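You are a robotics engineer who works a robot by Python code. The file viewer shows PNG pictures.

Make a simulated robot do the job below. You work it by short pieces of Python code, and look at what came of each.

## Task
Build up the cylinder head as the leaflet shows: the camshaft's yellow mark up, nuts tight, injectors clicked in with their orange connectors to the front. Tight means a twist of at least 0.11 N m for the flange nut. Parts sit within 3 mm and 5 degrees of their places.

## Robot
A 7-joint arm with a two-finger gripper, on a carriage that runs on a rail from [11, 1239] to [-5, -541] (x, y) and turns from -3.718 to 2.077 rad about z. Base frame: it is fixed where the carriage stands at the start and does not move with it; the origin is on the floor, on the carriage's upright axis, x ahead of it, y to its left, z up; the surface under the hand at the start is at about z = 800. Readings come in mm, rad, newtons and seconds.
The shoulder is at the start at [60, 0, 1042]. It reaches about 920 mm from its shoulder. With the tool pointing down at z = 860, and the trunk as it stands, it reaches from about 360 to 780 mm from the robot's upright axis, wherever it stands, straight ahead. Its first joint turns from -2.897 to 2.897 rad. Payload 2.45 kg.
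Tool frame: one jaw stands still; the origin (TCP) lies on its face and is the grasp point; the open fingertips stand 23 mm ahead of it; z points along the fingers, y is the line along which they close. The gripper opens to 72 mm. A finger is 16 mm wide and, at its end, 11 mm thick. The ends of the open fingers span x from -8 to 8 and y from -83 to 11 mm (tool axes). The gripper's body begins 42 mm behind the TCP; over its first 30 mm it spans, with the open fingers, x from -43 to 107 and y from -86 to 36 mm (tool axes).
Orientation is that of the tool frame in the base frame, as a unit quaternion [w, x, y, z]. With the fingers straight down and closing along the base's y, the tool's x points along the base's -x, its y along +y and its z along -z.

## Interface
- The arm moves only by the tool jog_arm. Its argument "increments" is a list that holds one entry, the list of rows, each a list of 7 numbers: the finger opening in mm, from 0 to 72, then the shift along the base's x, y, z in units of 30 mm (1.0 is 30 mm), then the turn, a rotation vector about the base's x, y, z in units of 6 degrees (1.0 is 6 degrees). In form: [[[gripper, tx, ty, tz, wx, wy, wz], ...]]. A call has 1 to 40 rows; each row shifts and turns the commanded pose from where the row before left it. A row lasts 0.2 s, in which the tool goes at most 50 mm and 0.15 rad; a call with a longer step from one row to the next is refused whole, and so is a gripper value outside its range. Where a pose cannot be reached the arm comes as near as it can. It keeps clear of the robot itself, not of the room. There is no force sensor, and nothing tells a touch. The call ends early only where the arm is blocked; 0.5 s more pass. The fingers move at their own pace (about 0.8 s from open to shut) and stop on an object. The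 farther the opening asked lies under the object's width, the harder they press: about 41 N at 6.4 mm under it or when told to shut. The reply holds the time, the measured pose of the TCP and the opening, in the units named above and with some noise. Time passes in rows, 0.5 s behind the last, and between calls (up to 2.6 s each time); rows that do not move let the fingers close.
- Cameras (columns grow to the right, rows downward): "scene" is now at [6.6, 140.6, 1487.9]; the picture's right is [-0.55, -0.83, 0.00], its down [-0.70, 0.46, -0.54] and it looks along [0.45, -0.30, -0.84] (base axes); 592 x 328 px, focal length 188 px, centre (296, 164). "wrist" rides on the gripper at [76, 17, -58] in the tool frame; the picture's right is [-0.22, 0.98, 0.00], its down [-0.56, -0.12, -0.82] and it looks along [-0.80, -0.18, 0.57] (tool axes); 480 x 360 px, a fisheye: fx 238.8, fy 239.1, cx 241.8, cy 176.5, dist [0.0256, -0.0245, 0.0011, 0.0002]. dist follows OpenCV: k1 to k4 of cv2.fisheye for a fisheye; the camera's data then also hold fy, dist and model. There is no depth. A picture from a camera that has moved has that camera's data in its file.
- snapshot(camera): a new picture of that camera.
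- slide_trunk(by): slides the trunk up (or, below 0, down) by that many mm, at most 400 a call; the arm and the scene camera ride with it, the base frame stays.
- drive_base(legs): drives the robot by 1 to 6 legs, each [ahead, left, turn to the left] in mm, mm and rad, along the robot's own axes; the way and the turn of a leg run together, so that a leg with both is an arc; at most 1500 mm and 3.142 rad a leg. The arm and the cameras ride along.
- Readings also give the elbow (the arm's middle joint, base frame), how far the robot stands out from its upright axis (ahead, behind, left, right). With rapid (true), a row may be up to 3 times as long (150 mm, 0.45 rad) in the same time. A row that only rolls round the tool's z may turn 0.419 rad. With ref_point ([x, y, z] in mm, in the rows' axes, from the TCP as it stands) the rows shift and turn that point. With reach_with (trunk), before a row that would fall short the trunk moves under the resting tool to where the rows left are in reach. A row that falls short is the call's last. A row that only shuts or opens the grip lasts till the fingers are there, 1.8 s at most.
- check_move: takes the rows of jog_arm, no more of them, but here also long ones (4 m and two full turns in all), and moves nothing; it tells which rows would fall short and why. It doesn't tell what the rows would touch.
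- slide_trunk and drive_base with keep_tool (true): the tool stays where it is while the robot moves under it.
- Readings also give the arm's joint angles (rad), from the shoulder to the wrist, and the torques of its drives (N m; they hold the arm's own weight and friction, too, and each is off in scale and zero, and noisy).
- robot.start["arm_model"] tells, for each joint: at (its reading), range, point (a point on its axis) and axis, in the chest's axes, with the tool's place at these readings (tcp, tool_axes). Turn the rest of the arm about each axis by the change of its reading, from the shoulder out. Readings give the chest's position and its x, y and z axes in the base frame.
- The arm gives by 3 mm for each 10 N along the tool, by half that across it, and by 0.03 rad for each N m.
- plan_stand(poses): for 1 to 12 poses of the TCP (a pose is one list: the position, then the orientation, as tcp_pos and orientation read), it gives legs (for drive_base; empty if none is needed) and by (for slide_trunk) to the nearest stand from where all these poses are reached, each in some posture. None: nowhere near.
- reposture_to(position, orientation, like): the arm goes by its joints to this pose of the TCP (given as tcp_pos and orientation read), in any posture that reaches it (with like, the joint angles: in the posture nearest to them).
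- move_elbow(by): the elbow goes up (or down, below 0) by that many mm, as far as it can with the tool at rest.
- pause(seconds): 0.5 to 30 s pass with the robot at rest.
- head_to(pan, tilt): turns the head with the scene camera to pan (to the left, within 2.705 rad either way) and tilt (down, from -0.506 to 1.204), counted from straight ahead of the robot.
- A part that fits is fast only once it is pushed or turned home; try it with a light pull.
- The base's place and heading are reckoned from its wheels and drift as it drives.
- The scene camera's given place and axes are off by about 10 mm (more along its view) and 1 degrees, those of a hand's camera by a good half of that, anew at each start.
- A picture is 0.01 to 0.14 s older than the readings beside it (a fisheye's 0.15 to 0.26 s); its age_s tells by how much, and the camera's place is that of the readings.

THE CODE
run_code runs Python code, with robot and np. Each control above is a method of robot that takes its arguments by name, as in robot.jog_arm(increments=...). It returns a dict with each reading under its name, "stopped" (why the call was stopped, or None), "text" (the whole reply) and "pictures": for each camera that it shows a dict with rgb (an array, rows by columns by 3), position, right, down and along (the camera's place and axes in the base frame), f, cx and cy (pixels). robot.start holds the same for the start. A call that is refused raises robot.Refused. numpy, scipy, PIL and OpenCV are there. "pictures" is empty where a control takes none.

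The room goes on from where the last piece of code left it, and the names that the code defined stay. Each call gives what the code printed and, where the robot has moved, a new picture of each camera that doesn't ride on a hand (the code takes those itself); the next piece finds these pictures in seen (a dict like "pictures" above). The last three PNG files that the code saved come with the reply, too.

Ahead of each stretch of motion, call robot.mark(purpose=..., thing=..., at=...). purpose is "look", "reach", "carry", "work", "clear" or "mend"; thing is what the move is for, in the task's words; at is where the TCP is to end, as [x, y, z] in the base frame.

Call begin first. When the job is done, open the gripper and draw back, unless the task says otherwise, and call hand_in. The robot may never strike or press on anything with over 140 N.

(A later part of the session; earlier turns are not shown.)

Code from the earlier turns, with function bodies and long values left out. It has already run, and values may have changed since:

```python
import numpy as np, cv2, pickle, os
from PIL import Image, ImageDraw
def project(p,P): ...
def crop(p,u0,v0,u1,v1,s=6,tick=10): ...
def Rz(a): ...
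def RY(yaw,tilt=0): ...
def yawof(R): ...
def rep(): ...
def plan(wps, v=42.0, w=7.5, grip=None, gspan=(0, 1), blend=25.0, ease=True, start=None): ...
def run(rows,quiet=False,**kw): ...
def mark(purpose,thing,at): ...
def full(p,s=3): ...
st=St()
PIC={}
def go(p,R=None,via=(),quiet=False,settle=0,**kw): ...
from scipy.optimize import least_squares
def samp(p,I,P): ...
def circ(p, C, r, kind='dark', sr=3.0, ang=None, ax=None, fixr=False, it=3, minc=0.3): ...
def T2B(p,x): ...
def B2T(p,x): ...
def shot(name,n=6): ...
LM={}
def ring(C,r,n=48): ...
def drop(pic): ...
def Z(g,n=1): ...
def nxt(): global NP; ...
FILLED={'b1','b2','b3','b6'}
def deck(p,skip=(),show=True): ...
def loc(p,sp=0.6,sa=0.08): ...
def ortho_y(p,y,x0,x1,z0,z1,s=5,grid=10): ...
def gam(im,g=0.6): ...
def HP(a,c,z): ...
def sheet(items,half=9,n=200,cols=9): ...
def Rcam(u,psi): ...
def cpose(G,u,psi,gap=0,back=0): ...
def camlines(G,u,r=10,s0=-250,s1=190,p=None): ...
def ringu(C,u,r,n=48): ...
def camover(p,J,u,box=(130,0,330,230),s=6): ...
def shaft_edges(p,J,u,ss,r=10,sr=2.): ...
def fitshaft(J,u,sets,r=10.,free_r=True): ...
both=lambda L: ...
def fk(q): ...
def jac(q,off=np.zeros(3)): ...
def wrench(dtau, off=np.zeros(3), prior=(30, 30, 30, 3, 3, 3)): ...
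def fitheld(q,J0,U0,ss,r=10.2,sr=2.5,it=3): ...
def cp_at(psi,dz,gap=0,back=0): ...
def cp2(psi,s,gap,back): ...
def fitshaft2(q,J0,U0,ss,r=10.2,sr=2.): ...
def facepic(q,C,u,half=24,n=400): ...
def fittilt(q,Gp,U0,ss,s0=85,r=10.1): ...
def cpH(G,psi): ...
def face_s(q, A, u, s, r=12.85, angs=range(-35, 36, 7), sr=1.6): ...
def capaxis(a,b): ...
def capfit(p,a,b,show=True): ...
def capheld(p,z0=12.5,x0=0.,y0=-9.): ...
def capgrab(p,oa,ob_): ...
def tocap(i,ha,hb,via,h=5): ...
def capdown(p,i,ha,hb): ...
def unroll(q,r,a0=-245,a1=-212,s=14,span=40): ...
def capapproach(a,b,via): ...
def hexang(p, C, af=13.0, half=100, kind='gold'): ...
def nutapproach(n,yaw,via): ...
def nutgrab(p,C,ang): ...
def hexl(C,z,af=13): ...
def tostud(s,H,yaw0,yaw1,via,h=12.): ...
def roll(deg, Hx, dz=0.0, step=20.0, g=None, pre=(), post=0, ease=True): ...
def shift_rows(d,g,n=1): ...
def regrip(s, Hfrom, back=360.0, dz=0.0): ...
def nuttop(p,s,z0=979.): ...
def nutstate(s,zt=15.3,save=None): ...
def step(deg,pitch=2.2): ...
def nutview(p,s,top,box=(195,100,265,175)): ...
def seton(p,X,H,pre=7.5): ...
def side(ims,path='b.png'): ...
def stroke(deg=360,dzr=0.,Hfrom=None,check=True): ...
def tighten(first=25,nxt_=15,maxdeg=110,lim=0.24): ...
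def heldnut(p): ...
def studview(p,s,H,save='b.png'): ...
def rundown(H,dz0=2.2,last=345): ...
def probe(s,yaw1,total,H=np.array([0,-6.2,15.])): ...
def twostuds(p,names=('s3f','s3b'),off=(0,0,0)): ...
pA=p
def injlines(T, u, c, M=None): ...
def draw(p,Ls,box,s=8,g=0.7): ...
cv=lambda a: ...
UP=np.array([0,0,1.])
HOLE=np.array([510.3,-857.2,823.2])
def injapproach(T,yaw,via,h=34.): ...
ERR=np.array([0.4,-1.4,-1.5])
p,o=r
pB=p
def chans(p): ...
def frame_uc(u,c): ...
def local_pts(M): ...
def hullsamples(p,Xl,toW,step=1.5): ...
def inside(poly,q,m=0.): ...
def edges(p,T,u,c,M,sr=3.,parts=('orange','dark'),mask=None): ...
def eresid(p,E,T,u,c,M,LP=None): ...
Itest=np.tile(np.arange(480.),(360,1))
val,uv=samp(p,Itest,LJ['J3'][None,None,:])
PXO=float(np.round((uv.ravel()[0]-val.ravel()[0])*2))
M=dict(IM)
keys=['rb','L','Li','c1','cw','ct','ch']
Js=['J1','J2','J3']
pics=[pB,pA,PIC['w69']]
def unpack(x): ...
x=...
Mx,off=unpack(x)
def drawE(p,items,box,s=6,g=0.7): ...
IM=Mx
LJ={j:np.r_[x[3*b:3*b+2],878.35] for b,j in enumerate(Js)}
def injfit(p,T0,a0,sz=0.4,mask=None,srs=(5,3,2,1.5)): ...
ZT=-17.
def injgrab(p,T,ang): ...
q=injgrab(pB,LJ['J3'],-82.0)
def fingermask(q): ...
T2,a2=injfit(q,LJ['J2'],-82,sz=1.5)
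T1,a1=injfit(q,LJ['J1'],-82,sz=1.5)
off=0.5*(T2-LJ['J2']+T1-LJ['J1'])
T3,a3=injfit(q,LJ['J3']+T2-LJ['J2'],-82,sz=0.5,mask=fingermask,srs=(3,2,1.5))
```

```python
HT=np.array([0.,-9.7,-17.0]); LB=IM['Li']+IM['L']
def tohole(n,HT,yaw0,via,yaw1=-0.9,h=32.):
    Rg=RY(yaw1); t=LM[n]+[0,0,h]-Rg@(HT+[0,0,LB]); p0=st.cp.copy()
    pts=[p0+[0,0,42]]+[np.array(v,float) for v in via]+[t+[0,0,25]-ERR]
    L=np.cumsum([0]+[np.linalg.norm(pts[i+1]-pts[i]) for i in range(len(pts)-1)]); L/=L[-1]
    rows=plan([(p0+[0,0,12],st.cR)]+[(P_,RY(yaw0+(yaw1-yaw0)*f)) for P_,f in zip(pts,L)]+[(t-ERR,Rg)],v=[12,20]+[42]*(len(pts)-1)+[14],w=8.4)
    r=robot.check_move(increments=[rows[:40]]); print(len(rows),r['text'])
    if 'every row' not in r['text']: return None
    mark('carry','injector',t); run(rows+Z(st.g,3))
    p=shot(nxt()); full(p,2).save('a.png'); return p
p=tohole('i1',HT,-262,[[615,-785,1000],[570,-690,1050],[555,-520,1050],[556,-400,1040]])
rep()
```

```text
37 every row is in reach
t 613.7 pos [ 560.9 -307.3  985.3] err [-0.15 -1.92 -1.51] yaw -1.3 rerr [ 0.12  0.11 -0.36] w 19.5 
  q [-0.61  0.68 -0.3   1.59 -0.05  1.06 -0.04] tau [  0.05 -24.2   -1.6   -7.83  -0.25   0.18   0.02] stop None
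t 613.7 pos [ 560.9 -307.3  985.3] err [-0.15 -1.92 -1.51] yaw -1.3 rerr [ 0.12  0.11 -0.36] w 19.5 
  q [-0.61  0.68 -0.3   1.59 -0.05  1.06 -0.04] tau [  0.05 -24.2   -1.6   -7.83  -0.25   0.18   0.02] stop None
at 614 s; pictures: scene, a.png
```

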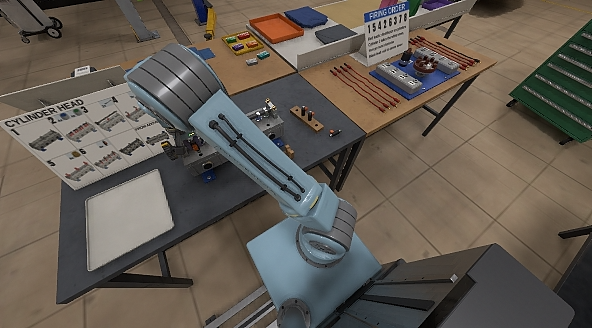

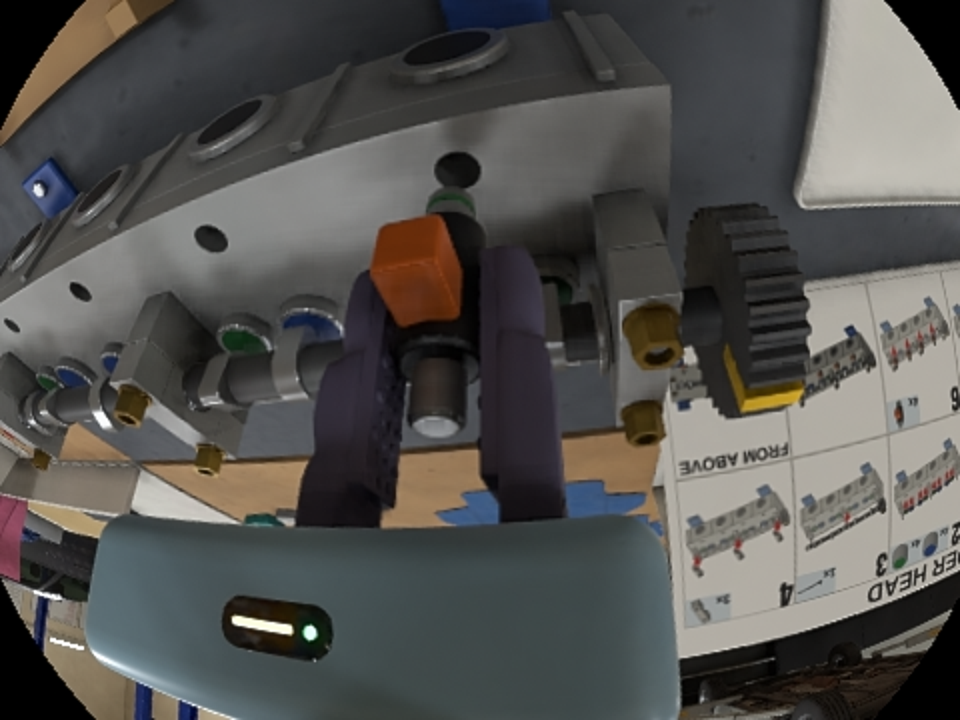

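```python
for n in ['i1','i2','i3','i4']: print(n,circ(p,LM[n],7.28,'dark',sr=4),LM[n])
deck(p); loc(p,sp=1.5,sa=0.15)
print('hole in tool',B2T(p,LM['i1']),'yaw',yawof(p['T'][1]))
def nozview(p,HT,n,Ln=18.,box=(195,65,260,130),s=14):
    Tw=T2B(p,HT); Rt=p['T'][1]; u=-Rt[:,2]; c=Rt[:,0]; a=np.linspace(0,2*np.pi,72); w=np.cross(u,c)
    rg=lambda d,r:(Tw-u*d)+r*(np.outer(np.cos(a),c)+np.outer(np.sin(a),w))
    Ls=[(rg(LB-1,10),(255,0,0)),(rg(LB+10,7),(0,255,0)),(rg(LB+Ln,6.5),(0,255,255)),(ring(LM[n],7.28),(255,255,0))]
    return draw(p,Ls,np.array(box),s=s,g=0.7)
nozview(p,HT,'i1').save('b.png')
```

```text
i1 (array([ 560.64, -316.49,  915.53]), 7.292554204438774, 0.0811768531210908, 0.8888888888888888) [ 561.3  -316.47  915.53]
i2 (array([ 559.57, -416.43,  915.58]), 7.229782719894019, 0.12024770644037597, 1.0) [ 560.46 -416.5   915.58]
i3 (array([ 558.8 , -516.43,  915.57]), 7.158050142722571, 0.22795609142621354, 1.0) [ 559.64 -516.38  915.57]
i4 (array([ 557.55, -616.18,  915.54]), 7.038196164687002, 0.15870176246801826, 0.9305555555555556) [ 558.69 -616.23  915.54]
deck marks ['i1', 'i2']
loc [ 0.66  0.06  0.05 -0.02 -0.01  0.05] {'i1': 0.0, 'i2': 0.1}
hole in tool [ 0.79 -8.78 70.08] yaw -1.1792148715711752
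at 614 s; pictures: b.png
```

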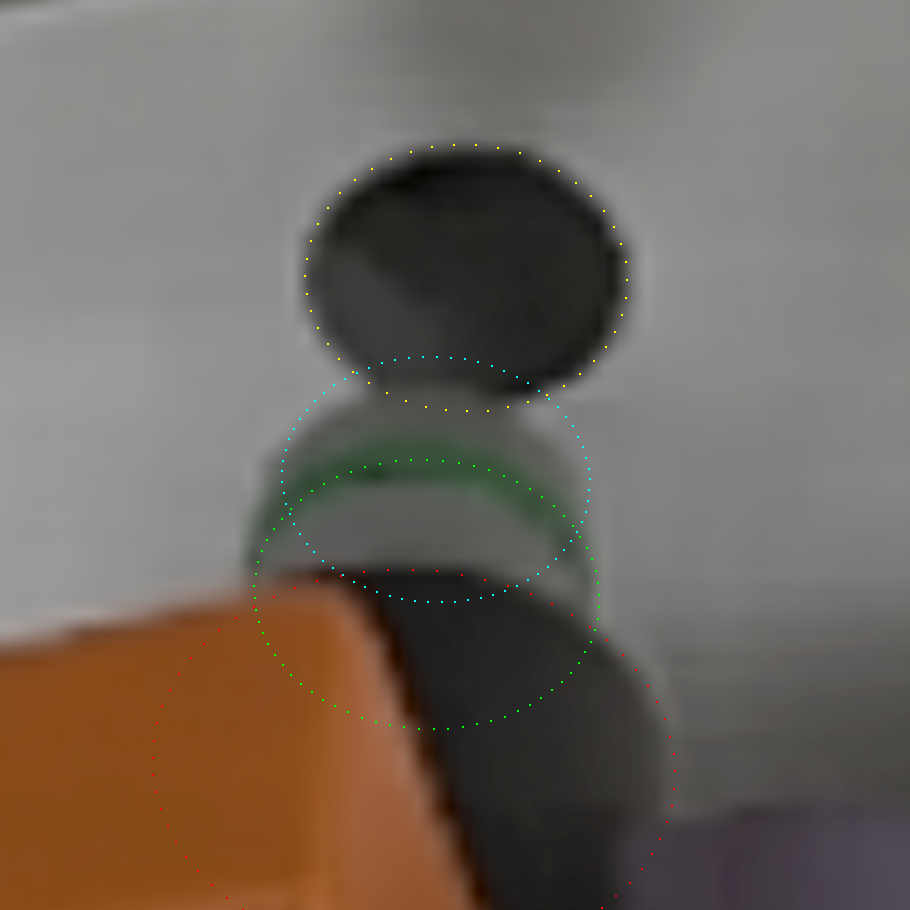

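```python
HT=np.array([0.,-9.9,-17.0])
def injin(p,n,HT,stop=8.):
    c=B2T(p,LM[n]); d=p['T'][1]@np.array([c[0]-HT[0],c[1]-HT[1],0]); gap=c[2]-HT[2]-LB; print('corr',d,'gap',gap)
    dy=-0.9-yawof(p['T'][1]); seat=st.cp+d+[0,0,-gap]; zs=st.pos[2]-gap; tau0=st.tau.copy()
    mark('carry','injector',seat)
    go(seat+[0,0,stop],via=[(seat+[0,0,23],None)],v=[7,4.5],settle=1)
    print('F',wrench(st.tau-tau0),'z over seat %.1f'%(st.pos[2]-zs)); return seat,zs,tau0
seat,zs,tau0=injin(p,'i1',HT)
p1=shot(nxt()); deck(p1,skip=('i1',)); loc(p1,sp=1.5,sa=0.15); print(B2T(p1,LM['i1'])); nozview(p1,HT,'i1').save('b.png')
```

```text
corr [-0.76  1.14  0.  ] gap 32.30032021635587
t 615.3 pos [ 562.7 -305.9  961.5] err [ 2.41 -1.67 -1.01] yaw -1.3 rerr [ 0.12  0.11 -0.36] w 19.5 
  q [-0.61  0.71 -0.29  1.61 -0.02  1.   -0.03] tau [ -0.07 -23.74  -1.6   -7.41  -0.16   0.    -0.01] stop None
F [-1.26 -0.62 -1.53  0.29 -0.43  0.03] z over seat 8.5
deck marks ['i2']
loc [-0.07 -0.13  0.1  -0.    0.   -0.  ] {'i2': 0.0}
[ 1.04 -9.88 45.29]
at 615 s; pictures: scene, b.png
```

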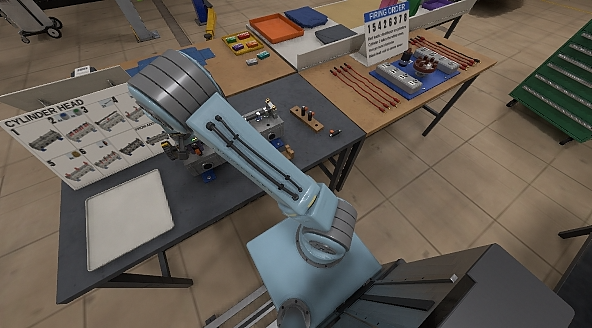

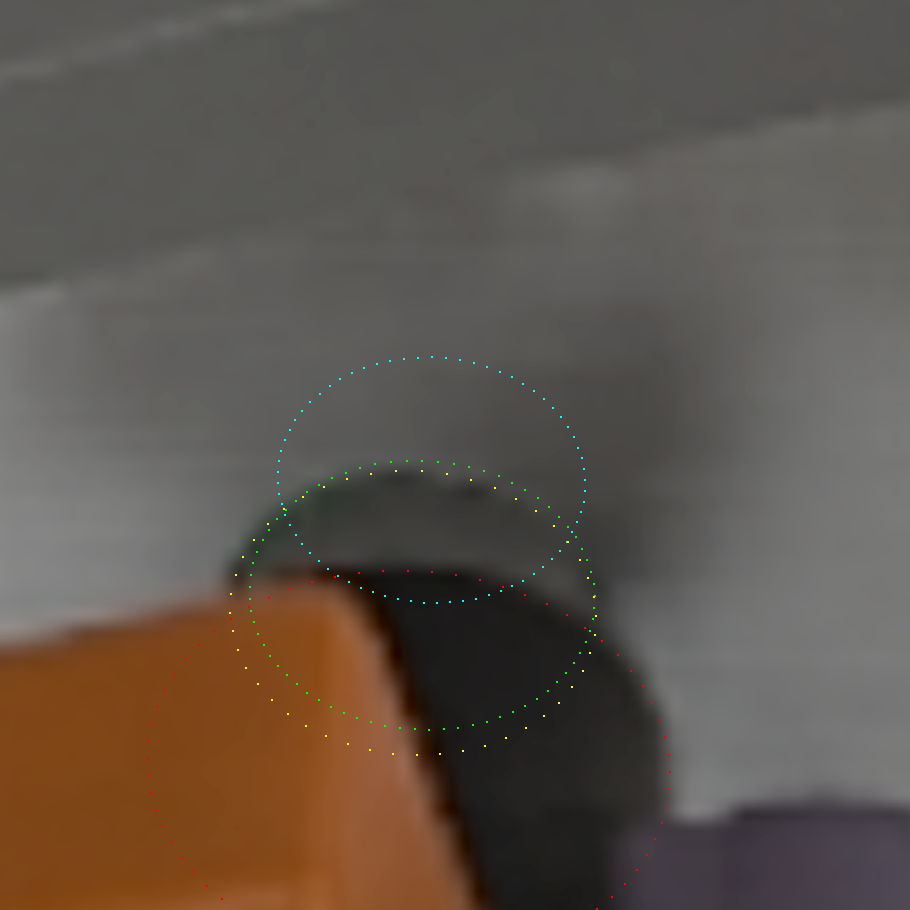

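```python
mark('work','injector',seat)
def pstep(dz,n=1):
    run([[st.g,0,0,dz/30/n,0,0,0]]*n,quiet=True); F=wrench(st.tau-tau0)
    print('cmd over seat %.1f'%(st.cp[2]-seat[2]),'z over seat %.1f'%(st.pos[2]-zs),'F',F[:3],'tau2 %.1f'%st.tau[1],'w',st.w); return F[2]
for dz in [-8,-4,-4]:
    f=pstep(dz,2)
    if abs(f)>45: break
p2=shot(nxt()); deck(p2,skip=('i1',)); loc(p2,sp=1.5,sa=0.15); print(B2T(p2,LM['i1'])); nozview(p2,HT,'i1').save('b.png'); full(p2,2).save('a.png')
```

```text
cmd over seat 0.0 z over seat 2.5 F [-2.95 -1.35 -6.32] tau2 -21.3 w 19.5
cmd over seat -4.0 z over seat 0.7 F [ -0.13  -0.59 -13.88] tau2 -16.9 w 19.5
cmd over seat -8.0 z over seat 0.7 F [  0.21  -0.71 -23.09] tau2 -12.1 w 19.5
deck marks ['i2']
loc [ 0.39  0.04  0.27 -0.   -0.    0.01] {'i2': 0.0}
[  0.38 -10.07  38.48]
at 617 s; pictures: scene, b.png, a.png
```

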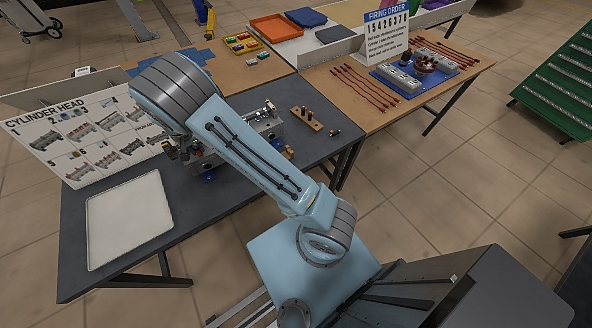

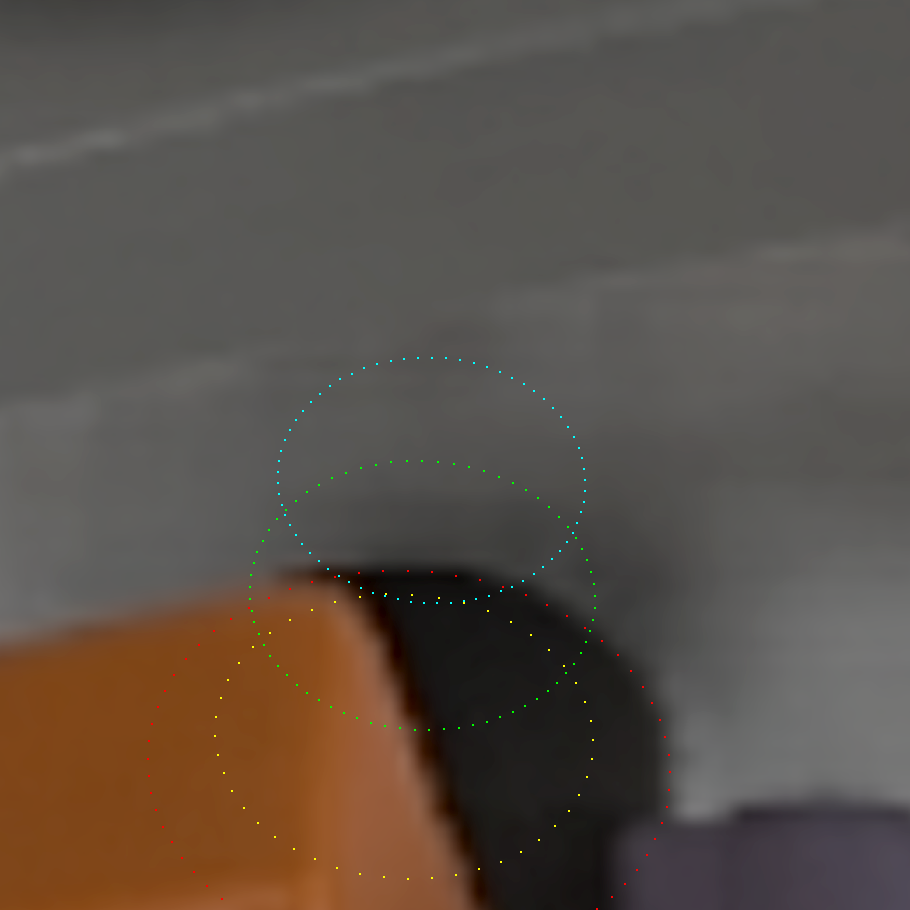

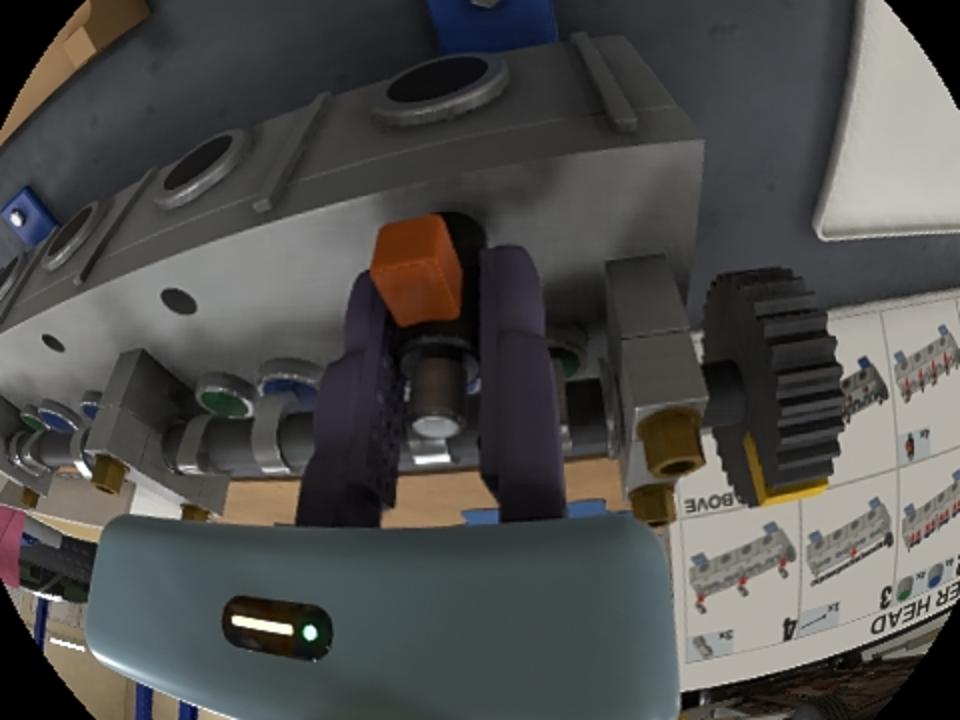

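```python
f=pstep(-4,2)
p3=shot(nxt()); deck(p3,skip=('i1',)); loc(p3,sp=1.5,sa=0.15); print(B2T(p3,LM['i1']))
f=pstep(12+3.5,4)
p4=shot(nxt()); deck(p4,skip=('i1',)); loc(p4,sp=1.5,sa=0.15); print(B2T(p4,LM['i1']))
side([crop(pp,170,60,290,230,s=4,tick=0) for pp in (p2,p3,p4)])
```

```text
cmd over seat -12.0 z over seat 0.7 F [  0.67  -1.02 -31.53] tau2 -7.5 w 19.5
deck marks ['i2']
loc [ 0.38  0.02  0.28 -0.01 -0.    0.01] {'i2': 0.0}
[  0.37 -10.09  38.51]
cmd over seat 3.5 z over seat 0.8 F [-4.75 -1.86  7.26] tau2 -28.7 w 19.5
deck marks ['i2', 'i3']
loc [ 0.5  -0.19  0.14 -0.   -0.    0.03] {'i2': 0.0, 'i3': 0.0}
[ 0.49 -9.86 38.39]
at 619 s; pictures: scene, b.png
```

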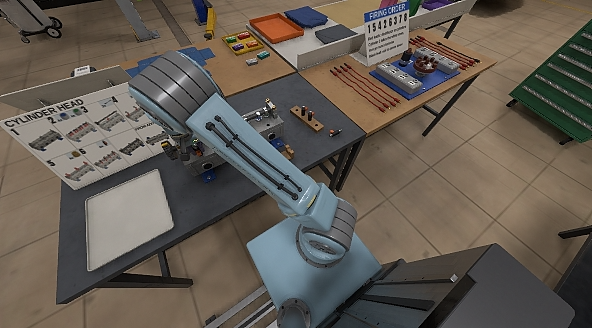

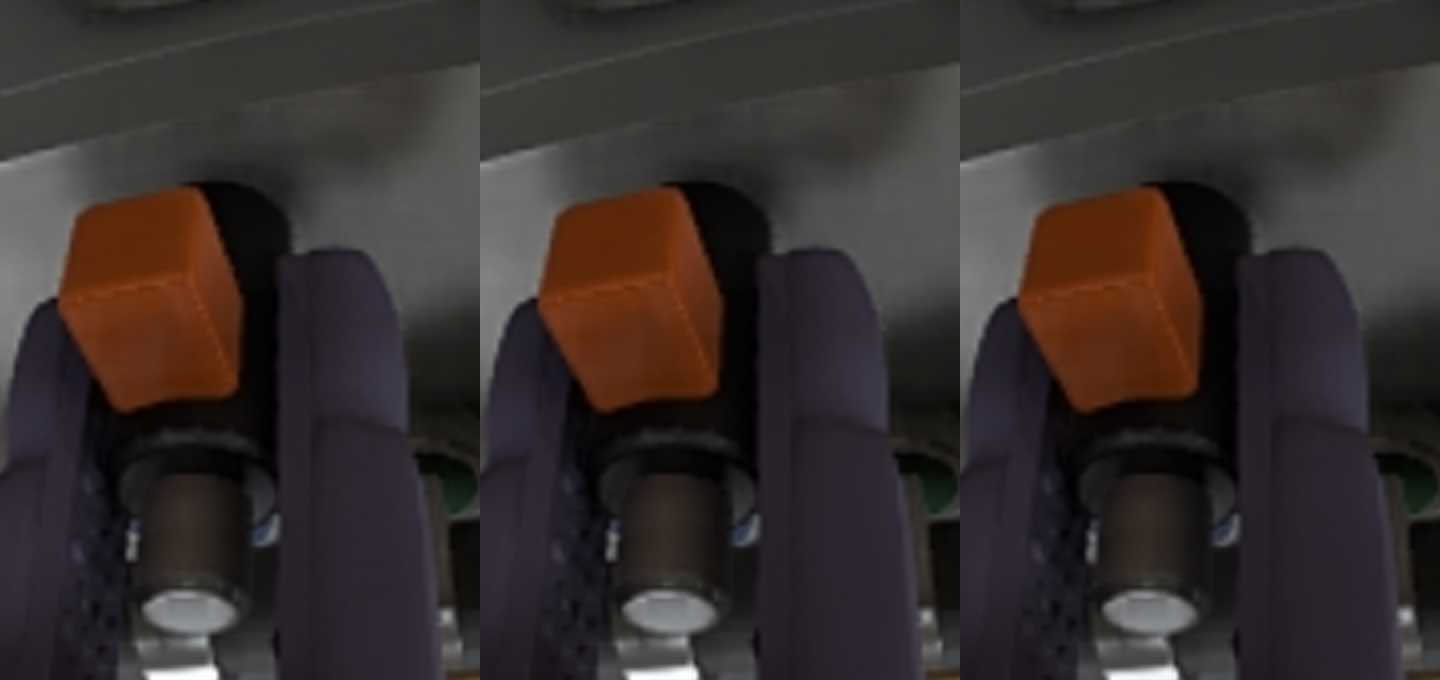

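```python
FILLED.add('i1')
def injrelease(unload=-2.8):
    back=st.cR@np.array([0,3.,0]); t=st.cp+back+[0,0,58]; mark('clear','injector',t)
    rows=[[st.g,0,0,unload/30,0,0,0]]+Z(34); run(rows+[[34.]+[float(v) for v in (back+[0,0,6])/30]+[0,0,0],[34.,0,0,22/30,0,0,0],[34.,0,0,30/30,0,0,0]],quiet=True)
injrelease()
r=injapproach(LJ['J2'],98,[(np.array([560,-450,1025.]),RY(25)),(np.array([565,-690,1025.]),RY(70)),(np.array([590,-790,985.]),RY(92))]); rep()
p,o=r; T,ang=injfit(p,LJ['J2'],-82); drawE(p,[(T,UP,cv(ang),IM)],(170,40,300,170),s=7).save('b.png')
```

```text
17 every row is in reach
t 624.3 pos [ 597.  -845.4  911.3] err [ 0.51 -2.67 -2.55] yaw 97.5 rerr [-0.09  0.08 -0.46] w 34.5 
  q [ 0.58  0.92  0.1   1.31 -0.39  1.08 -2.45] tau [ -0.2  -28.6    1.13  -7.55  -0.06  -0.1    0.05] stop None
(array([ 610.33, -842.26,  878.35]), 5.098931144322275, 0.17152077177960257, 0.8888888888888888) [ 610.76 -842.18  878.35]
t 624.3 pos [ 597.  -845.4  911.3] err [ 0.51 -2.67 -2.55] yaw 97.5 rerr [-0.09  0.08 -0.46] w 34.5 
  q [ 0.58  0.92  0.1   1.31 -0.39  1.08 -2.45] tau [ -0.2  -28.6    1.13  -7.55  -0.06  -0.1    0.05] stop None
inj [ 610.19 -842.69  878.46  -82.38] res 0.14 n 106
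at 624 s; pictures: scene, a.png, b.png
```

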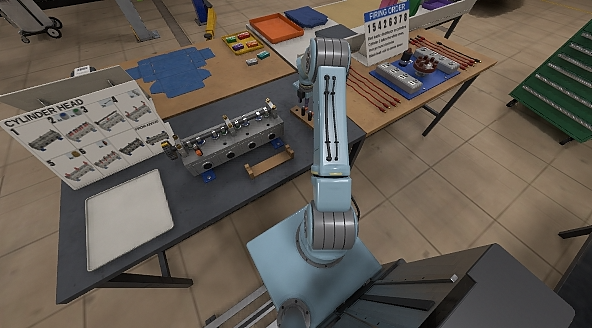

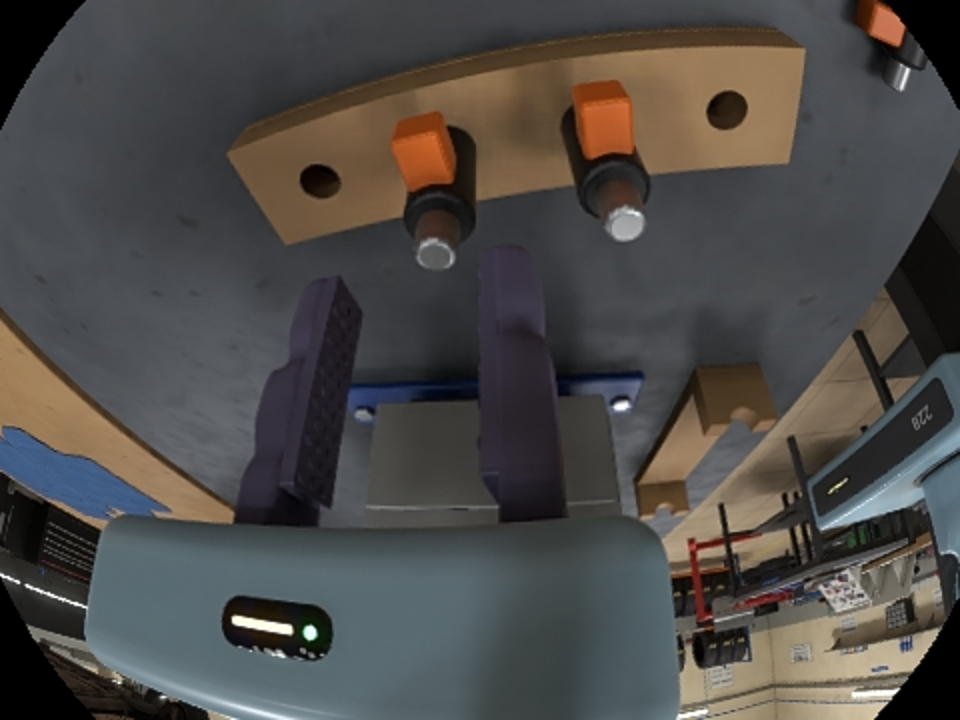

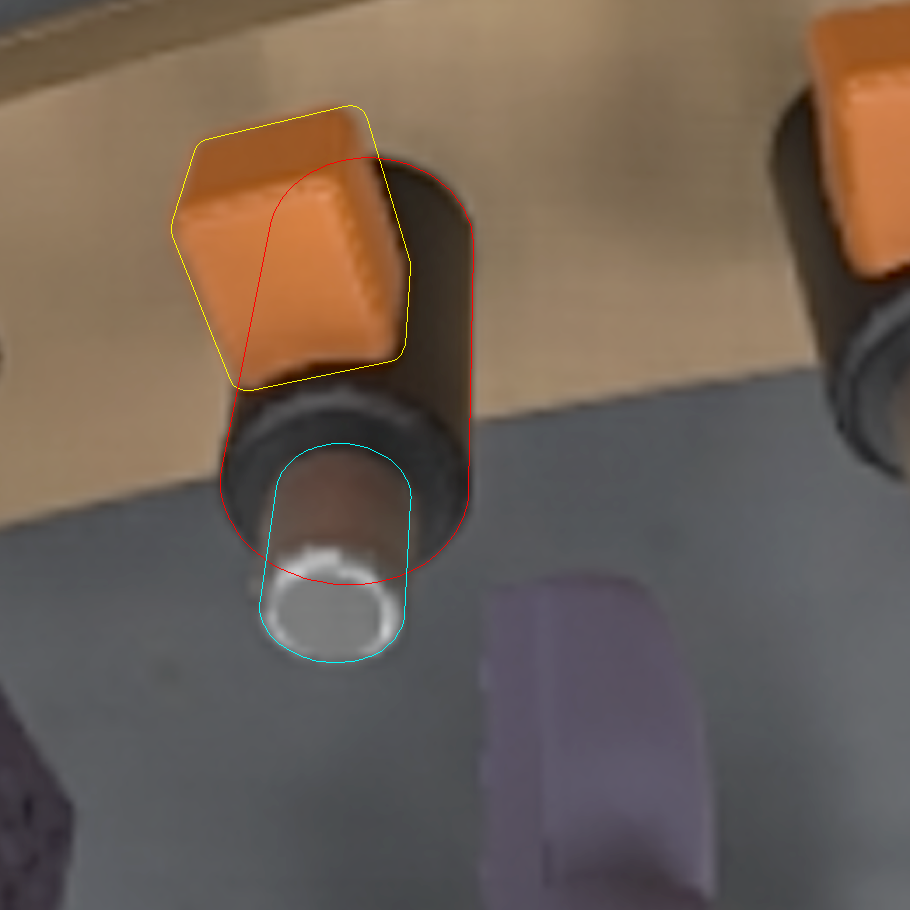

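```python
pC=p
T1h,_=injfit(pC,LJ['J1'],-82)
HH={}
for nm,X in [('h0',HOLE),('h3',np.r_[LJ['J3'][:2],823.2])]:
    o=circ(pC,X,7.3,'dark',sr=3); print(nm,o); HH[nm]=o[0]
q=injgrab(pC,T,-82.0)
T1q,_=injfit(q,T1h,-82,sz=1.5); HTa=B2T(q,T+T1q-T1h); print('by neighbour',HTa)
T3,a3=injfit(q,T+T1q-T1h,-82,sz=0.1,mask=fingermask,srs=(3,2,1.5)); print('direct',B2T(q,T3),a3+180-yawof(q['T'][1]))
drawE(q,[(T3,UP,cv(a3),IM),(T1q,UP,cv(-82),IM)],(175,80,375,230),s=5).save('a.png'); rep()
```

```text
inj [ 560.67 -849.91  878.43  -80.9 ] res 0.16 n 107
h0 (array([ 511.19, -857.31,  823.2 ]), 8.045066760130727, 0.06075291312076114, 1.0)
h3 (array([ 659.66, -835.74,  823.2 ]), 7.970991171158947, 0.06275614469591462, 1.0)
dy 0.39554013586138126
t 626.4 pos [ 600.5 -844.   862.7] err [ 1.35 -2.07 -1.27] yaw 98.0 rerr [-0.09  0.07 -0.37] w 19.5 
  q [ 0.57  1.    0.1   1.31 -0.38  0.99 -2.41] tau [ -0.12 -28.98   1.16  -7.59  -0.07   0.01   0.01] stop None
top in tool [  0.45 -10.79 -15.72]
inj [ 560.37 -849.77  878.97  -81.12] res 0.16 n 157
by neighbour [  0.27 -10.51 -16.26]
inj [ 609.38 -842.62  878.97  -81.94] res 0.20 n 69
direct [  0.26 -10.   -16.22] 0.014359000692678592
t 626.4 pos [ 600.5 -844.   862.7] err [ 1.35 -2.07 -1.27] yaw 98.0 rerr [-0.09  0.07 -0.37] w 19.5 
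  q [ 0.57  1.    0.1   1.31 -0.38  0.99 -2.41] tau [ -0.12 -28.98   1.16  -7.59  -0.07   0.01   0.01] stop None
at 626 s; pictures: scene, a.png
```

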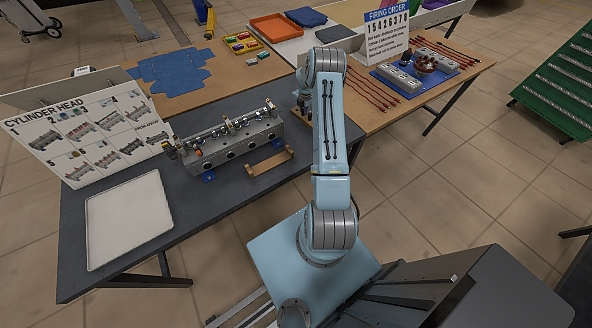

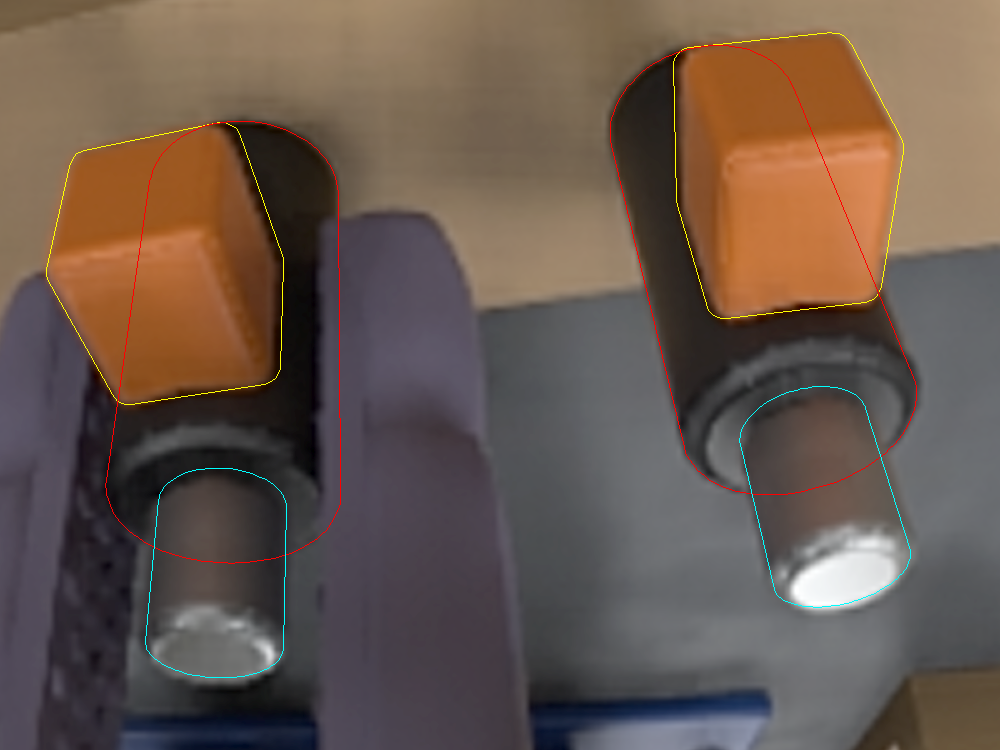

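```python
HT=np.array([0.5,-9.95,-16.25]); n='i2'
p=tohole(n,HT,yawof(st.cR),[[595,-785,1000],[565,-690,1050],[555,-510,1045]],yaw1=-0.3)
deck(p); loc(p,sp=1.5,sa=0.15); print('hole in tool',B2T(p,LM[n]),'yaw',yawof(p['T'][1]))
nozview(p,HT,n).save('b.png')
```

```text
18 every row is in reach
t 630.7 pos [ 561.6 -407.7  985.2] err [ 0.98 -2.54 -2.42] yaw -0.5 rerr [ 0.23  0.11 -0.16] w 19.5 
  q [-0.43  0.61 -0.28  1.73 -0.04  0.98 -0.2 ] tau [ -0.13 -22.14  -1.33  -7.59  -0.23   0.13  -0.04] stop None
deck marks ['i2', 'i3', 'i4']
loc [-0.06  0.53  0.65 -0.    0.   -0.05] {'i2': 0.0, 'i3': 0.0, 'i4': 0.1}
hole in tool [ 1.45 -9.41 70.14] yaw -0.5762262726469324
at 631 s; pictures: scene, a.png, b.png
```

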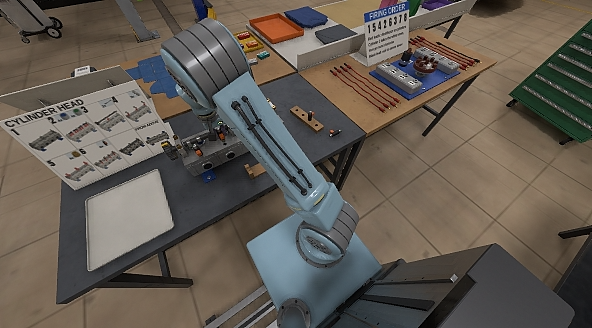

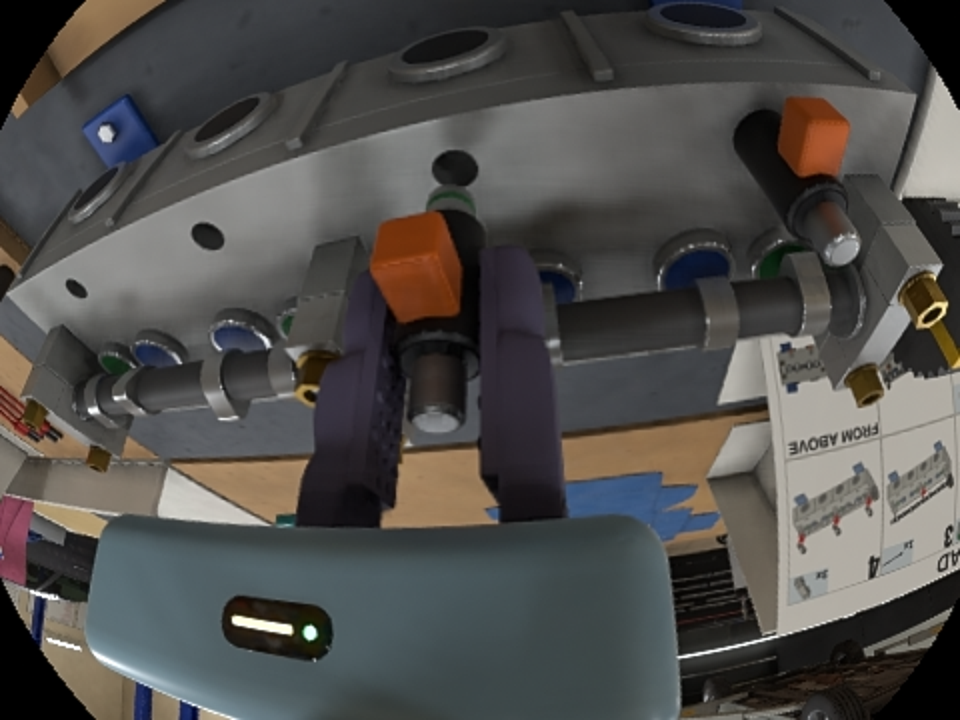

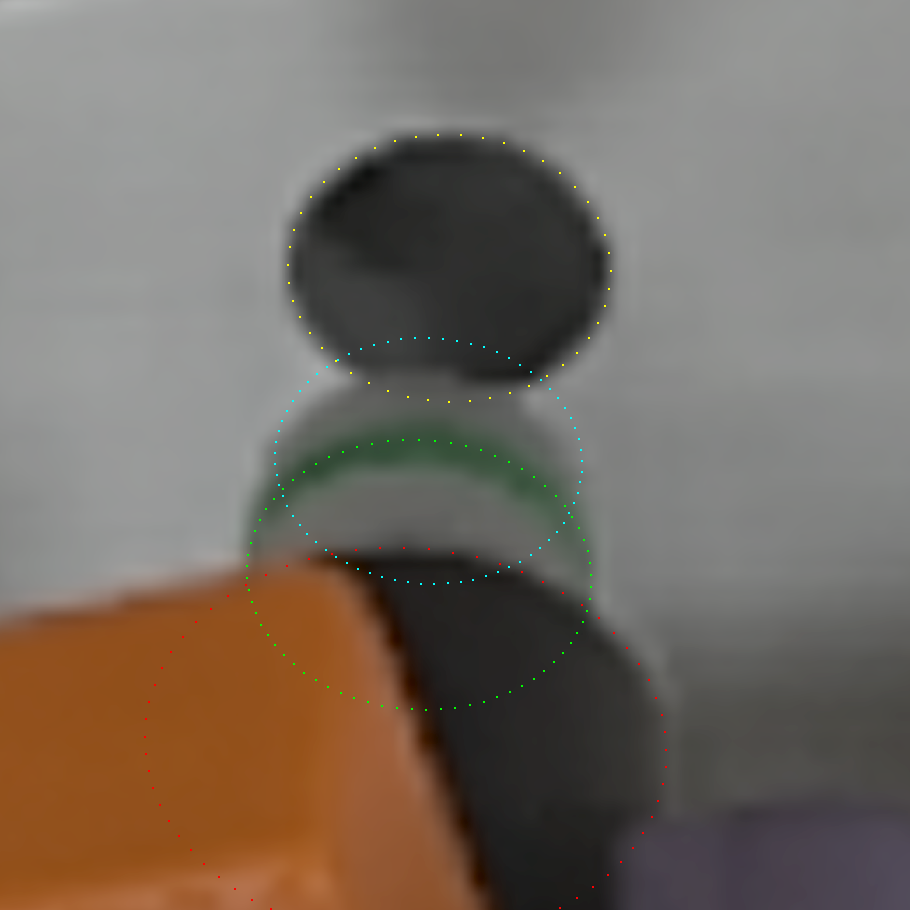

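```python
Ti,ai=injfit(p,LM['i1']+[0,0,55.3],179.5,sz=2.); print('i1 injector',Ti-LM['i1'],ai)
seat,zs,tau0=injin(p,n,HT+[-0.5,0,0])
def presspull():
    F=wrench(st.tau-tau0)
    if abs(F[2])>6 or st.pos[2]-zs>10.5: print('RESISTS'); return False
    mark('work','injector',seat)
    f=pstep(-8-10,5); z1=st.pos[2]-zs
    if z1>1.8: print('NOT HOME'); return False
    f=pstep(10+4,4); print('rise',st.pos[2]-zs-z1); return True
ok=presspull()
p4=shot(nxt()); deck(p4,skip=(n,)); loc(p4,sp=1.5,sa=0.15); print(B2T(p4,LM[n]),HT[2]+LB); full(p4,2).save('a.png')
```

```text
inj [ 561.87 -316.17  970.53  178.42] res 0.13 n 124
i1 injector [ 0.57  0.31 55.  ] 178.41991055290885
corr [-1.45  0.55  0.  ] gap 31.610953768920723
t 632.4 pos [ 560.  -408.9  961.6] err [ 0.83 -4.3  -2.41] yaw -0.5 rerr [ 0.23  0.11 -0.16] w 19.5 
  q [-0.43  0.64 -0.27  1.75 -0.01  0.91 -0.18] tau [  0.46 -22.97  -1.27  -6.68  -0.19   0.    -0.04] stop None
F [-4.88 -1.73  0.06  0.42 -1.04  0.  ] z over seat 8.0
cmd over seat -10.0 z over seat 0.6 F [ -4.6   -3.27 -25.58] tau2 -9.2 w 19.5
cmd over seat 4.0 z over seat 0.6 F [-8.44 -3.13 10.19] tau2 -27.9 w 19.5
rise 0.0
deck marks ['i3']
loc [-0.49 -0.   -0.39  0.01  0.   -0.01] {'i3': 0.0}
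[ 0.67 -9.98 38.95] 38.53147011435034
at 635 s; pictures: scene, a.png
```

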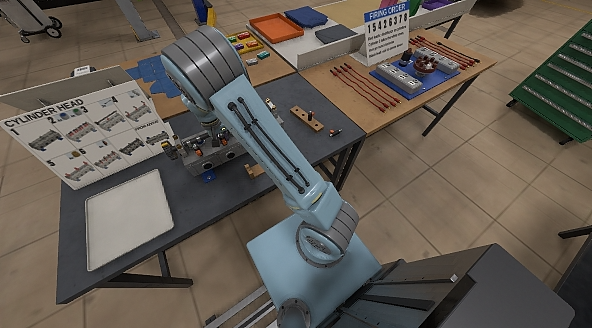

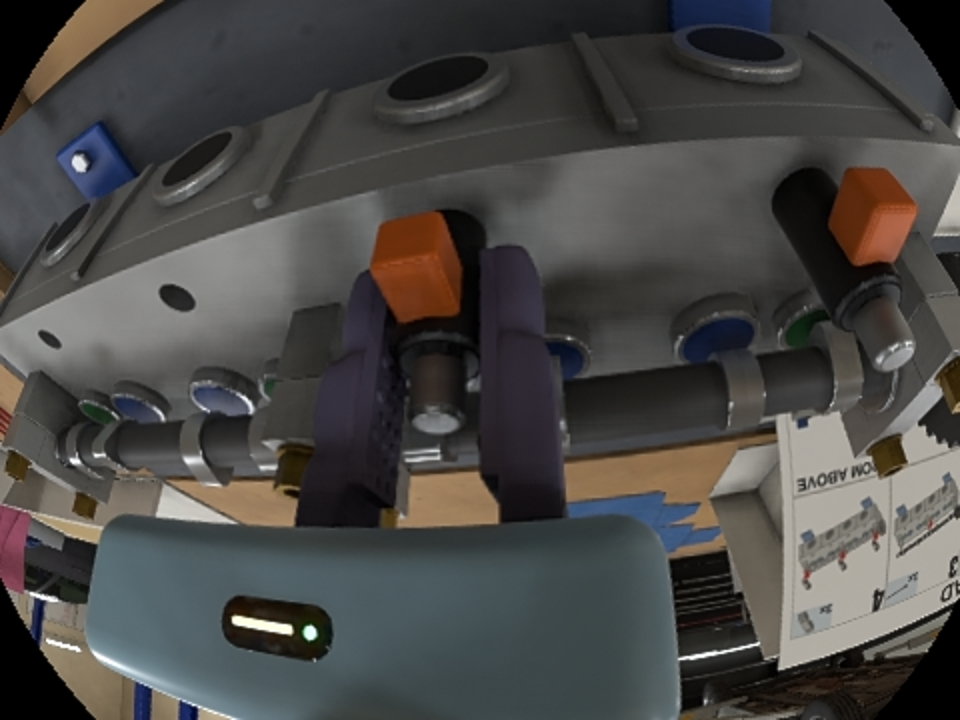

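```python
FILLED.add('i2')
injrelease(-3.4)
r=injapproach(LJ['J1'],98,[(np.array([556,-540,1022.]),RY(30)),(np.array([552,-700,1018.]),RY(70)),(np.array([548,-800,980.]),RY(93))]); rep()
p,o=r; pD=p; T,ang=injfit(p,LJ['J1'],-82); drawE(p,[(T,UP,cv(ang),IM)],(170,40,300,170),s=5).save('b.png')
```

```text
16 every row is in reach
t 639.9 pos [ 547.2 -851.8  911.7] err [ 0.34 -1.73 -2.15] yaw 97.8 rerr [-0.15 -0.17 -0.21] w 34.5 
  q [ 0.63  0.83  0.09  1.5  -0.35  0.95 -2.46] tau [ -0.14 -26.81   1.17  -7.02   0.    -0.12   0.04] stop None
(array([ 560.55, -849.22,  878.35]), 5.233314871439975, 0.23303623745545998, 0.9166666666666666) [ 561.12 -849.52  878.35]
t 639.9 pos [ 547.2 -851.8  911.7] err [ 0.34 -1.73 -2.15] yaw 97.8 rerr [-0.15 -0.17 -0.21] w 34.5 
  q [ 0.63  0.83  0.09  1.5  -0.35  0.95 -2.46] tau [ -0.14 -26.81   1.17  -7.02   0.    -0.12   0.04] stop None
inj [ 560.56 -849.69  878.5   -82.42] res 0.17 n 108
at 640 s; pictures: scene, a.png, b.png
```

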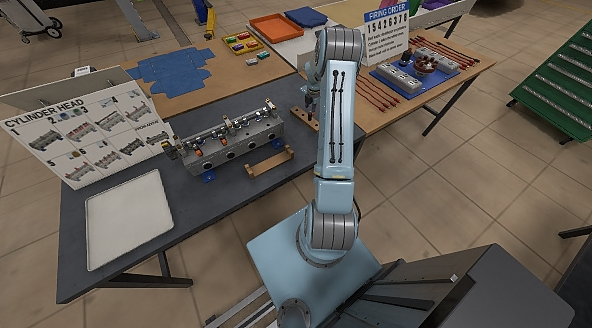

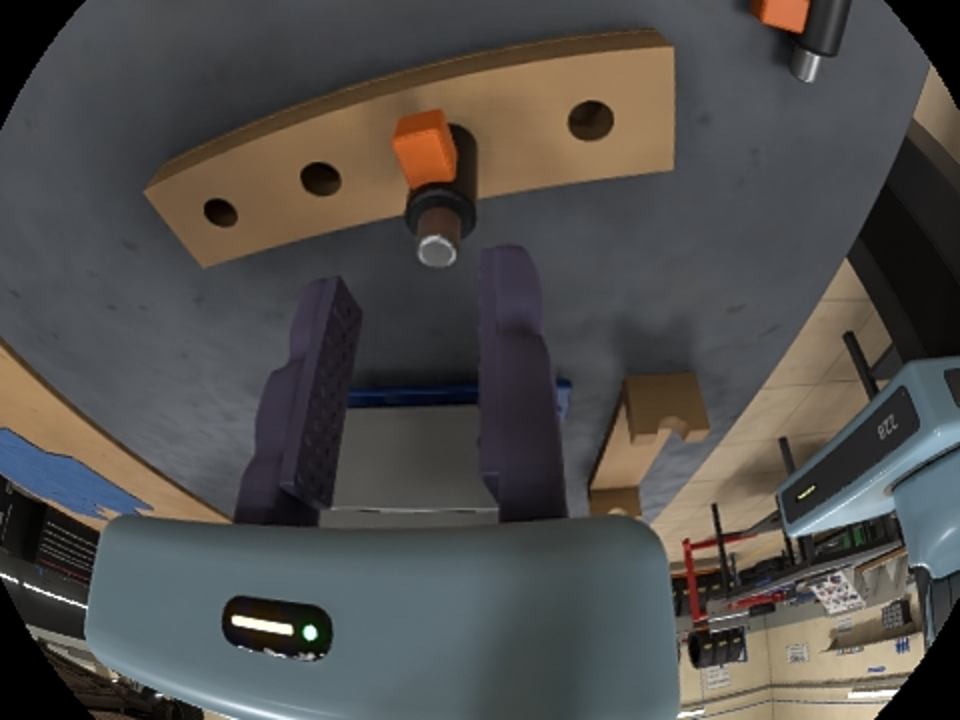

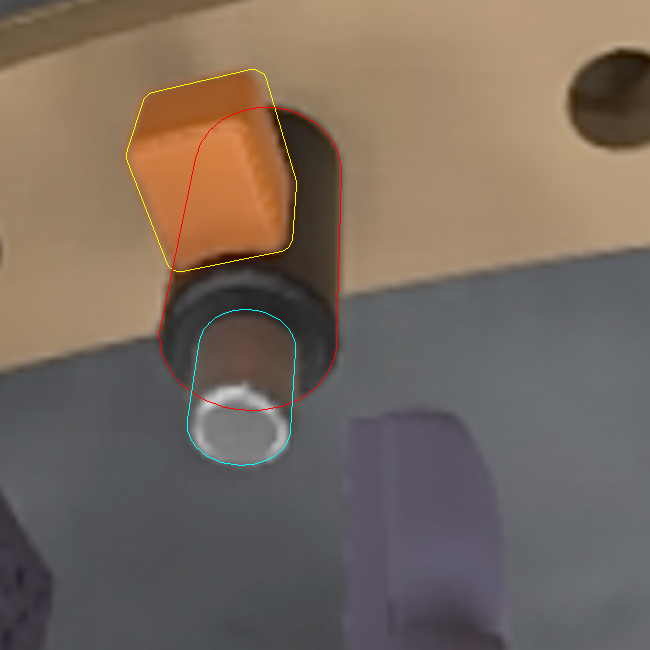

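```python
HD={nm:circ(pD,X,8.,'dark',sr=3)[0] for nm,X in [('h0',HH['h0']),('h2',np.r_[LJ['J2'][:2],823.2]),('h3',HH['h3'])]}; print(HD)
q=injgrab(pD,T,-82.0)
def holderoff(q,HD):
    obs={}
    for nm,X in HD.items():
        o=circ(q,X,8.,'dark',sr=3)
        if o is not None and o[2]<0.15 and abs(o[1]-8)<0.4: obs[nm]=project(q,o[0][None])[0]
    so=least_squares(lambda d:np.r_[np.concatenate([(project(q,(HD[k]+d)[None])[0]-v)/0.15 for k,v in obs.items()]),d/[2,2,0.8]],np.zeros(3)); print('holder off',so.x,list(obs)); return so.x
off=holderoff(q,HD); print('by holes',B2T(q,T+off))
T3,a3=injfit(q,T+off,-82,sz=0.1,mask=fingermask,srs=(3,2,1.5)); HT=B2T(q,T3); da=a3+180-yawof(q['T'][1]); print('direct',HT,da)
n='i3'
if 18.5<st.w<20.5 and abs(HT[0])<2.5 and abs(da)<2.5:
    HT=np.array([HT[0]+0.3,-9.95,HT[2]])
    p=tohole(n,HT,yawof(st.cR),[[556,-785,1000],[555,-690,1045],[556,-590,1040]],yaw1=-0.3-da)
    deck(p); loc(p,sp=1.5,sa=0.15); print('hole in tool',B2T(p,LM[n]),'yaw',yawof(p['T'][1]))
    nozview(p,HT,n,s=10).save('b.png')
```

```text
{'h0': array([ 511.13, -857.41,  823.2 ]), 'h2': array([ 610.43, -842.51,  823.2 ]), 'h3': array([ 660.36, -834.94,  823.2 ])}
dy 0.2285141771529311
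t 642.0 pos [ 551.4 -851.6  859.7] err [ 1.79 -2.   -3.3 ] yaw 98.2 rerr [-0.24 -0.1  -0.04] w 19.8 
  q [ 0.63  0.92  0.09  1.5  -0.34  0.84 -2.42] tau [ -0.17 -27.42   1.06  -6.93  -0.07   0.02   0.02] stop None
top in tool [ -0.9   -9.92 -18.67]
holder off [ 0.23 -0.41 -0.94] ['h0', 'h2', 'h3']
by holes [ -0.46 -10.09 -17.73]
inj [ 560.69 -850.    877.53  -81.85] res 0.20 n 65
direct [ -0.57 -10.   -17.7 ] -0.058881176923023304
18 every row is in reach
t 646.4 pos [ 560.9 -507.9  985.1] err [ 1.89 -2.87 -1.06] yaw -0.5 rerr [-0.11  0.23 -0.22] w 19.8 
  q [-0.26  0.58 -0.3   1.78 -0.03  0.95 -0.39] tau [  0.4  -22.04  -1.36  -7.21  -0.29  -0.03   0.  ] stop None
deck marks ['i3', 'i4']
loc [ 0.57 -0.38  0.15 -0.03 -0.01  0.05] {'i3': 0.0, 'i4': 0.1}
hole in tool [ 1.42 -8.86 68.82] yaw -0.4701931624146065
at 646 s; pictures: scene, a.png, b.png
```

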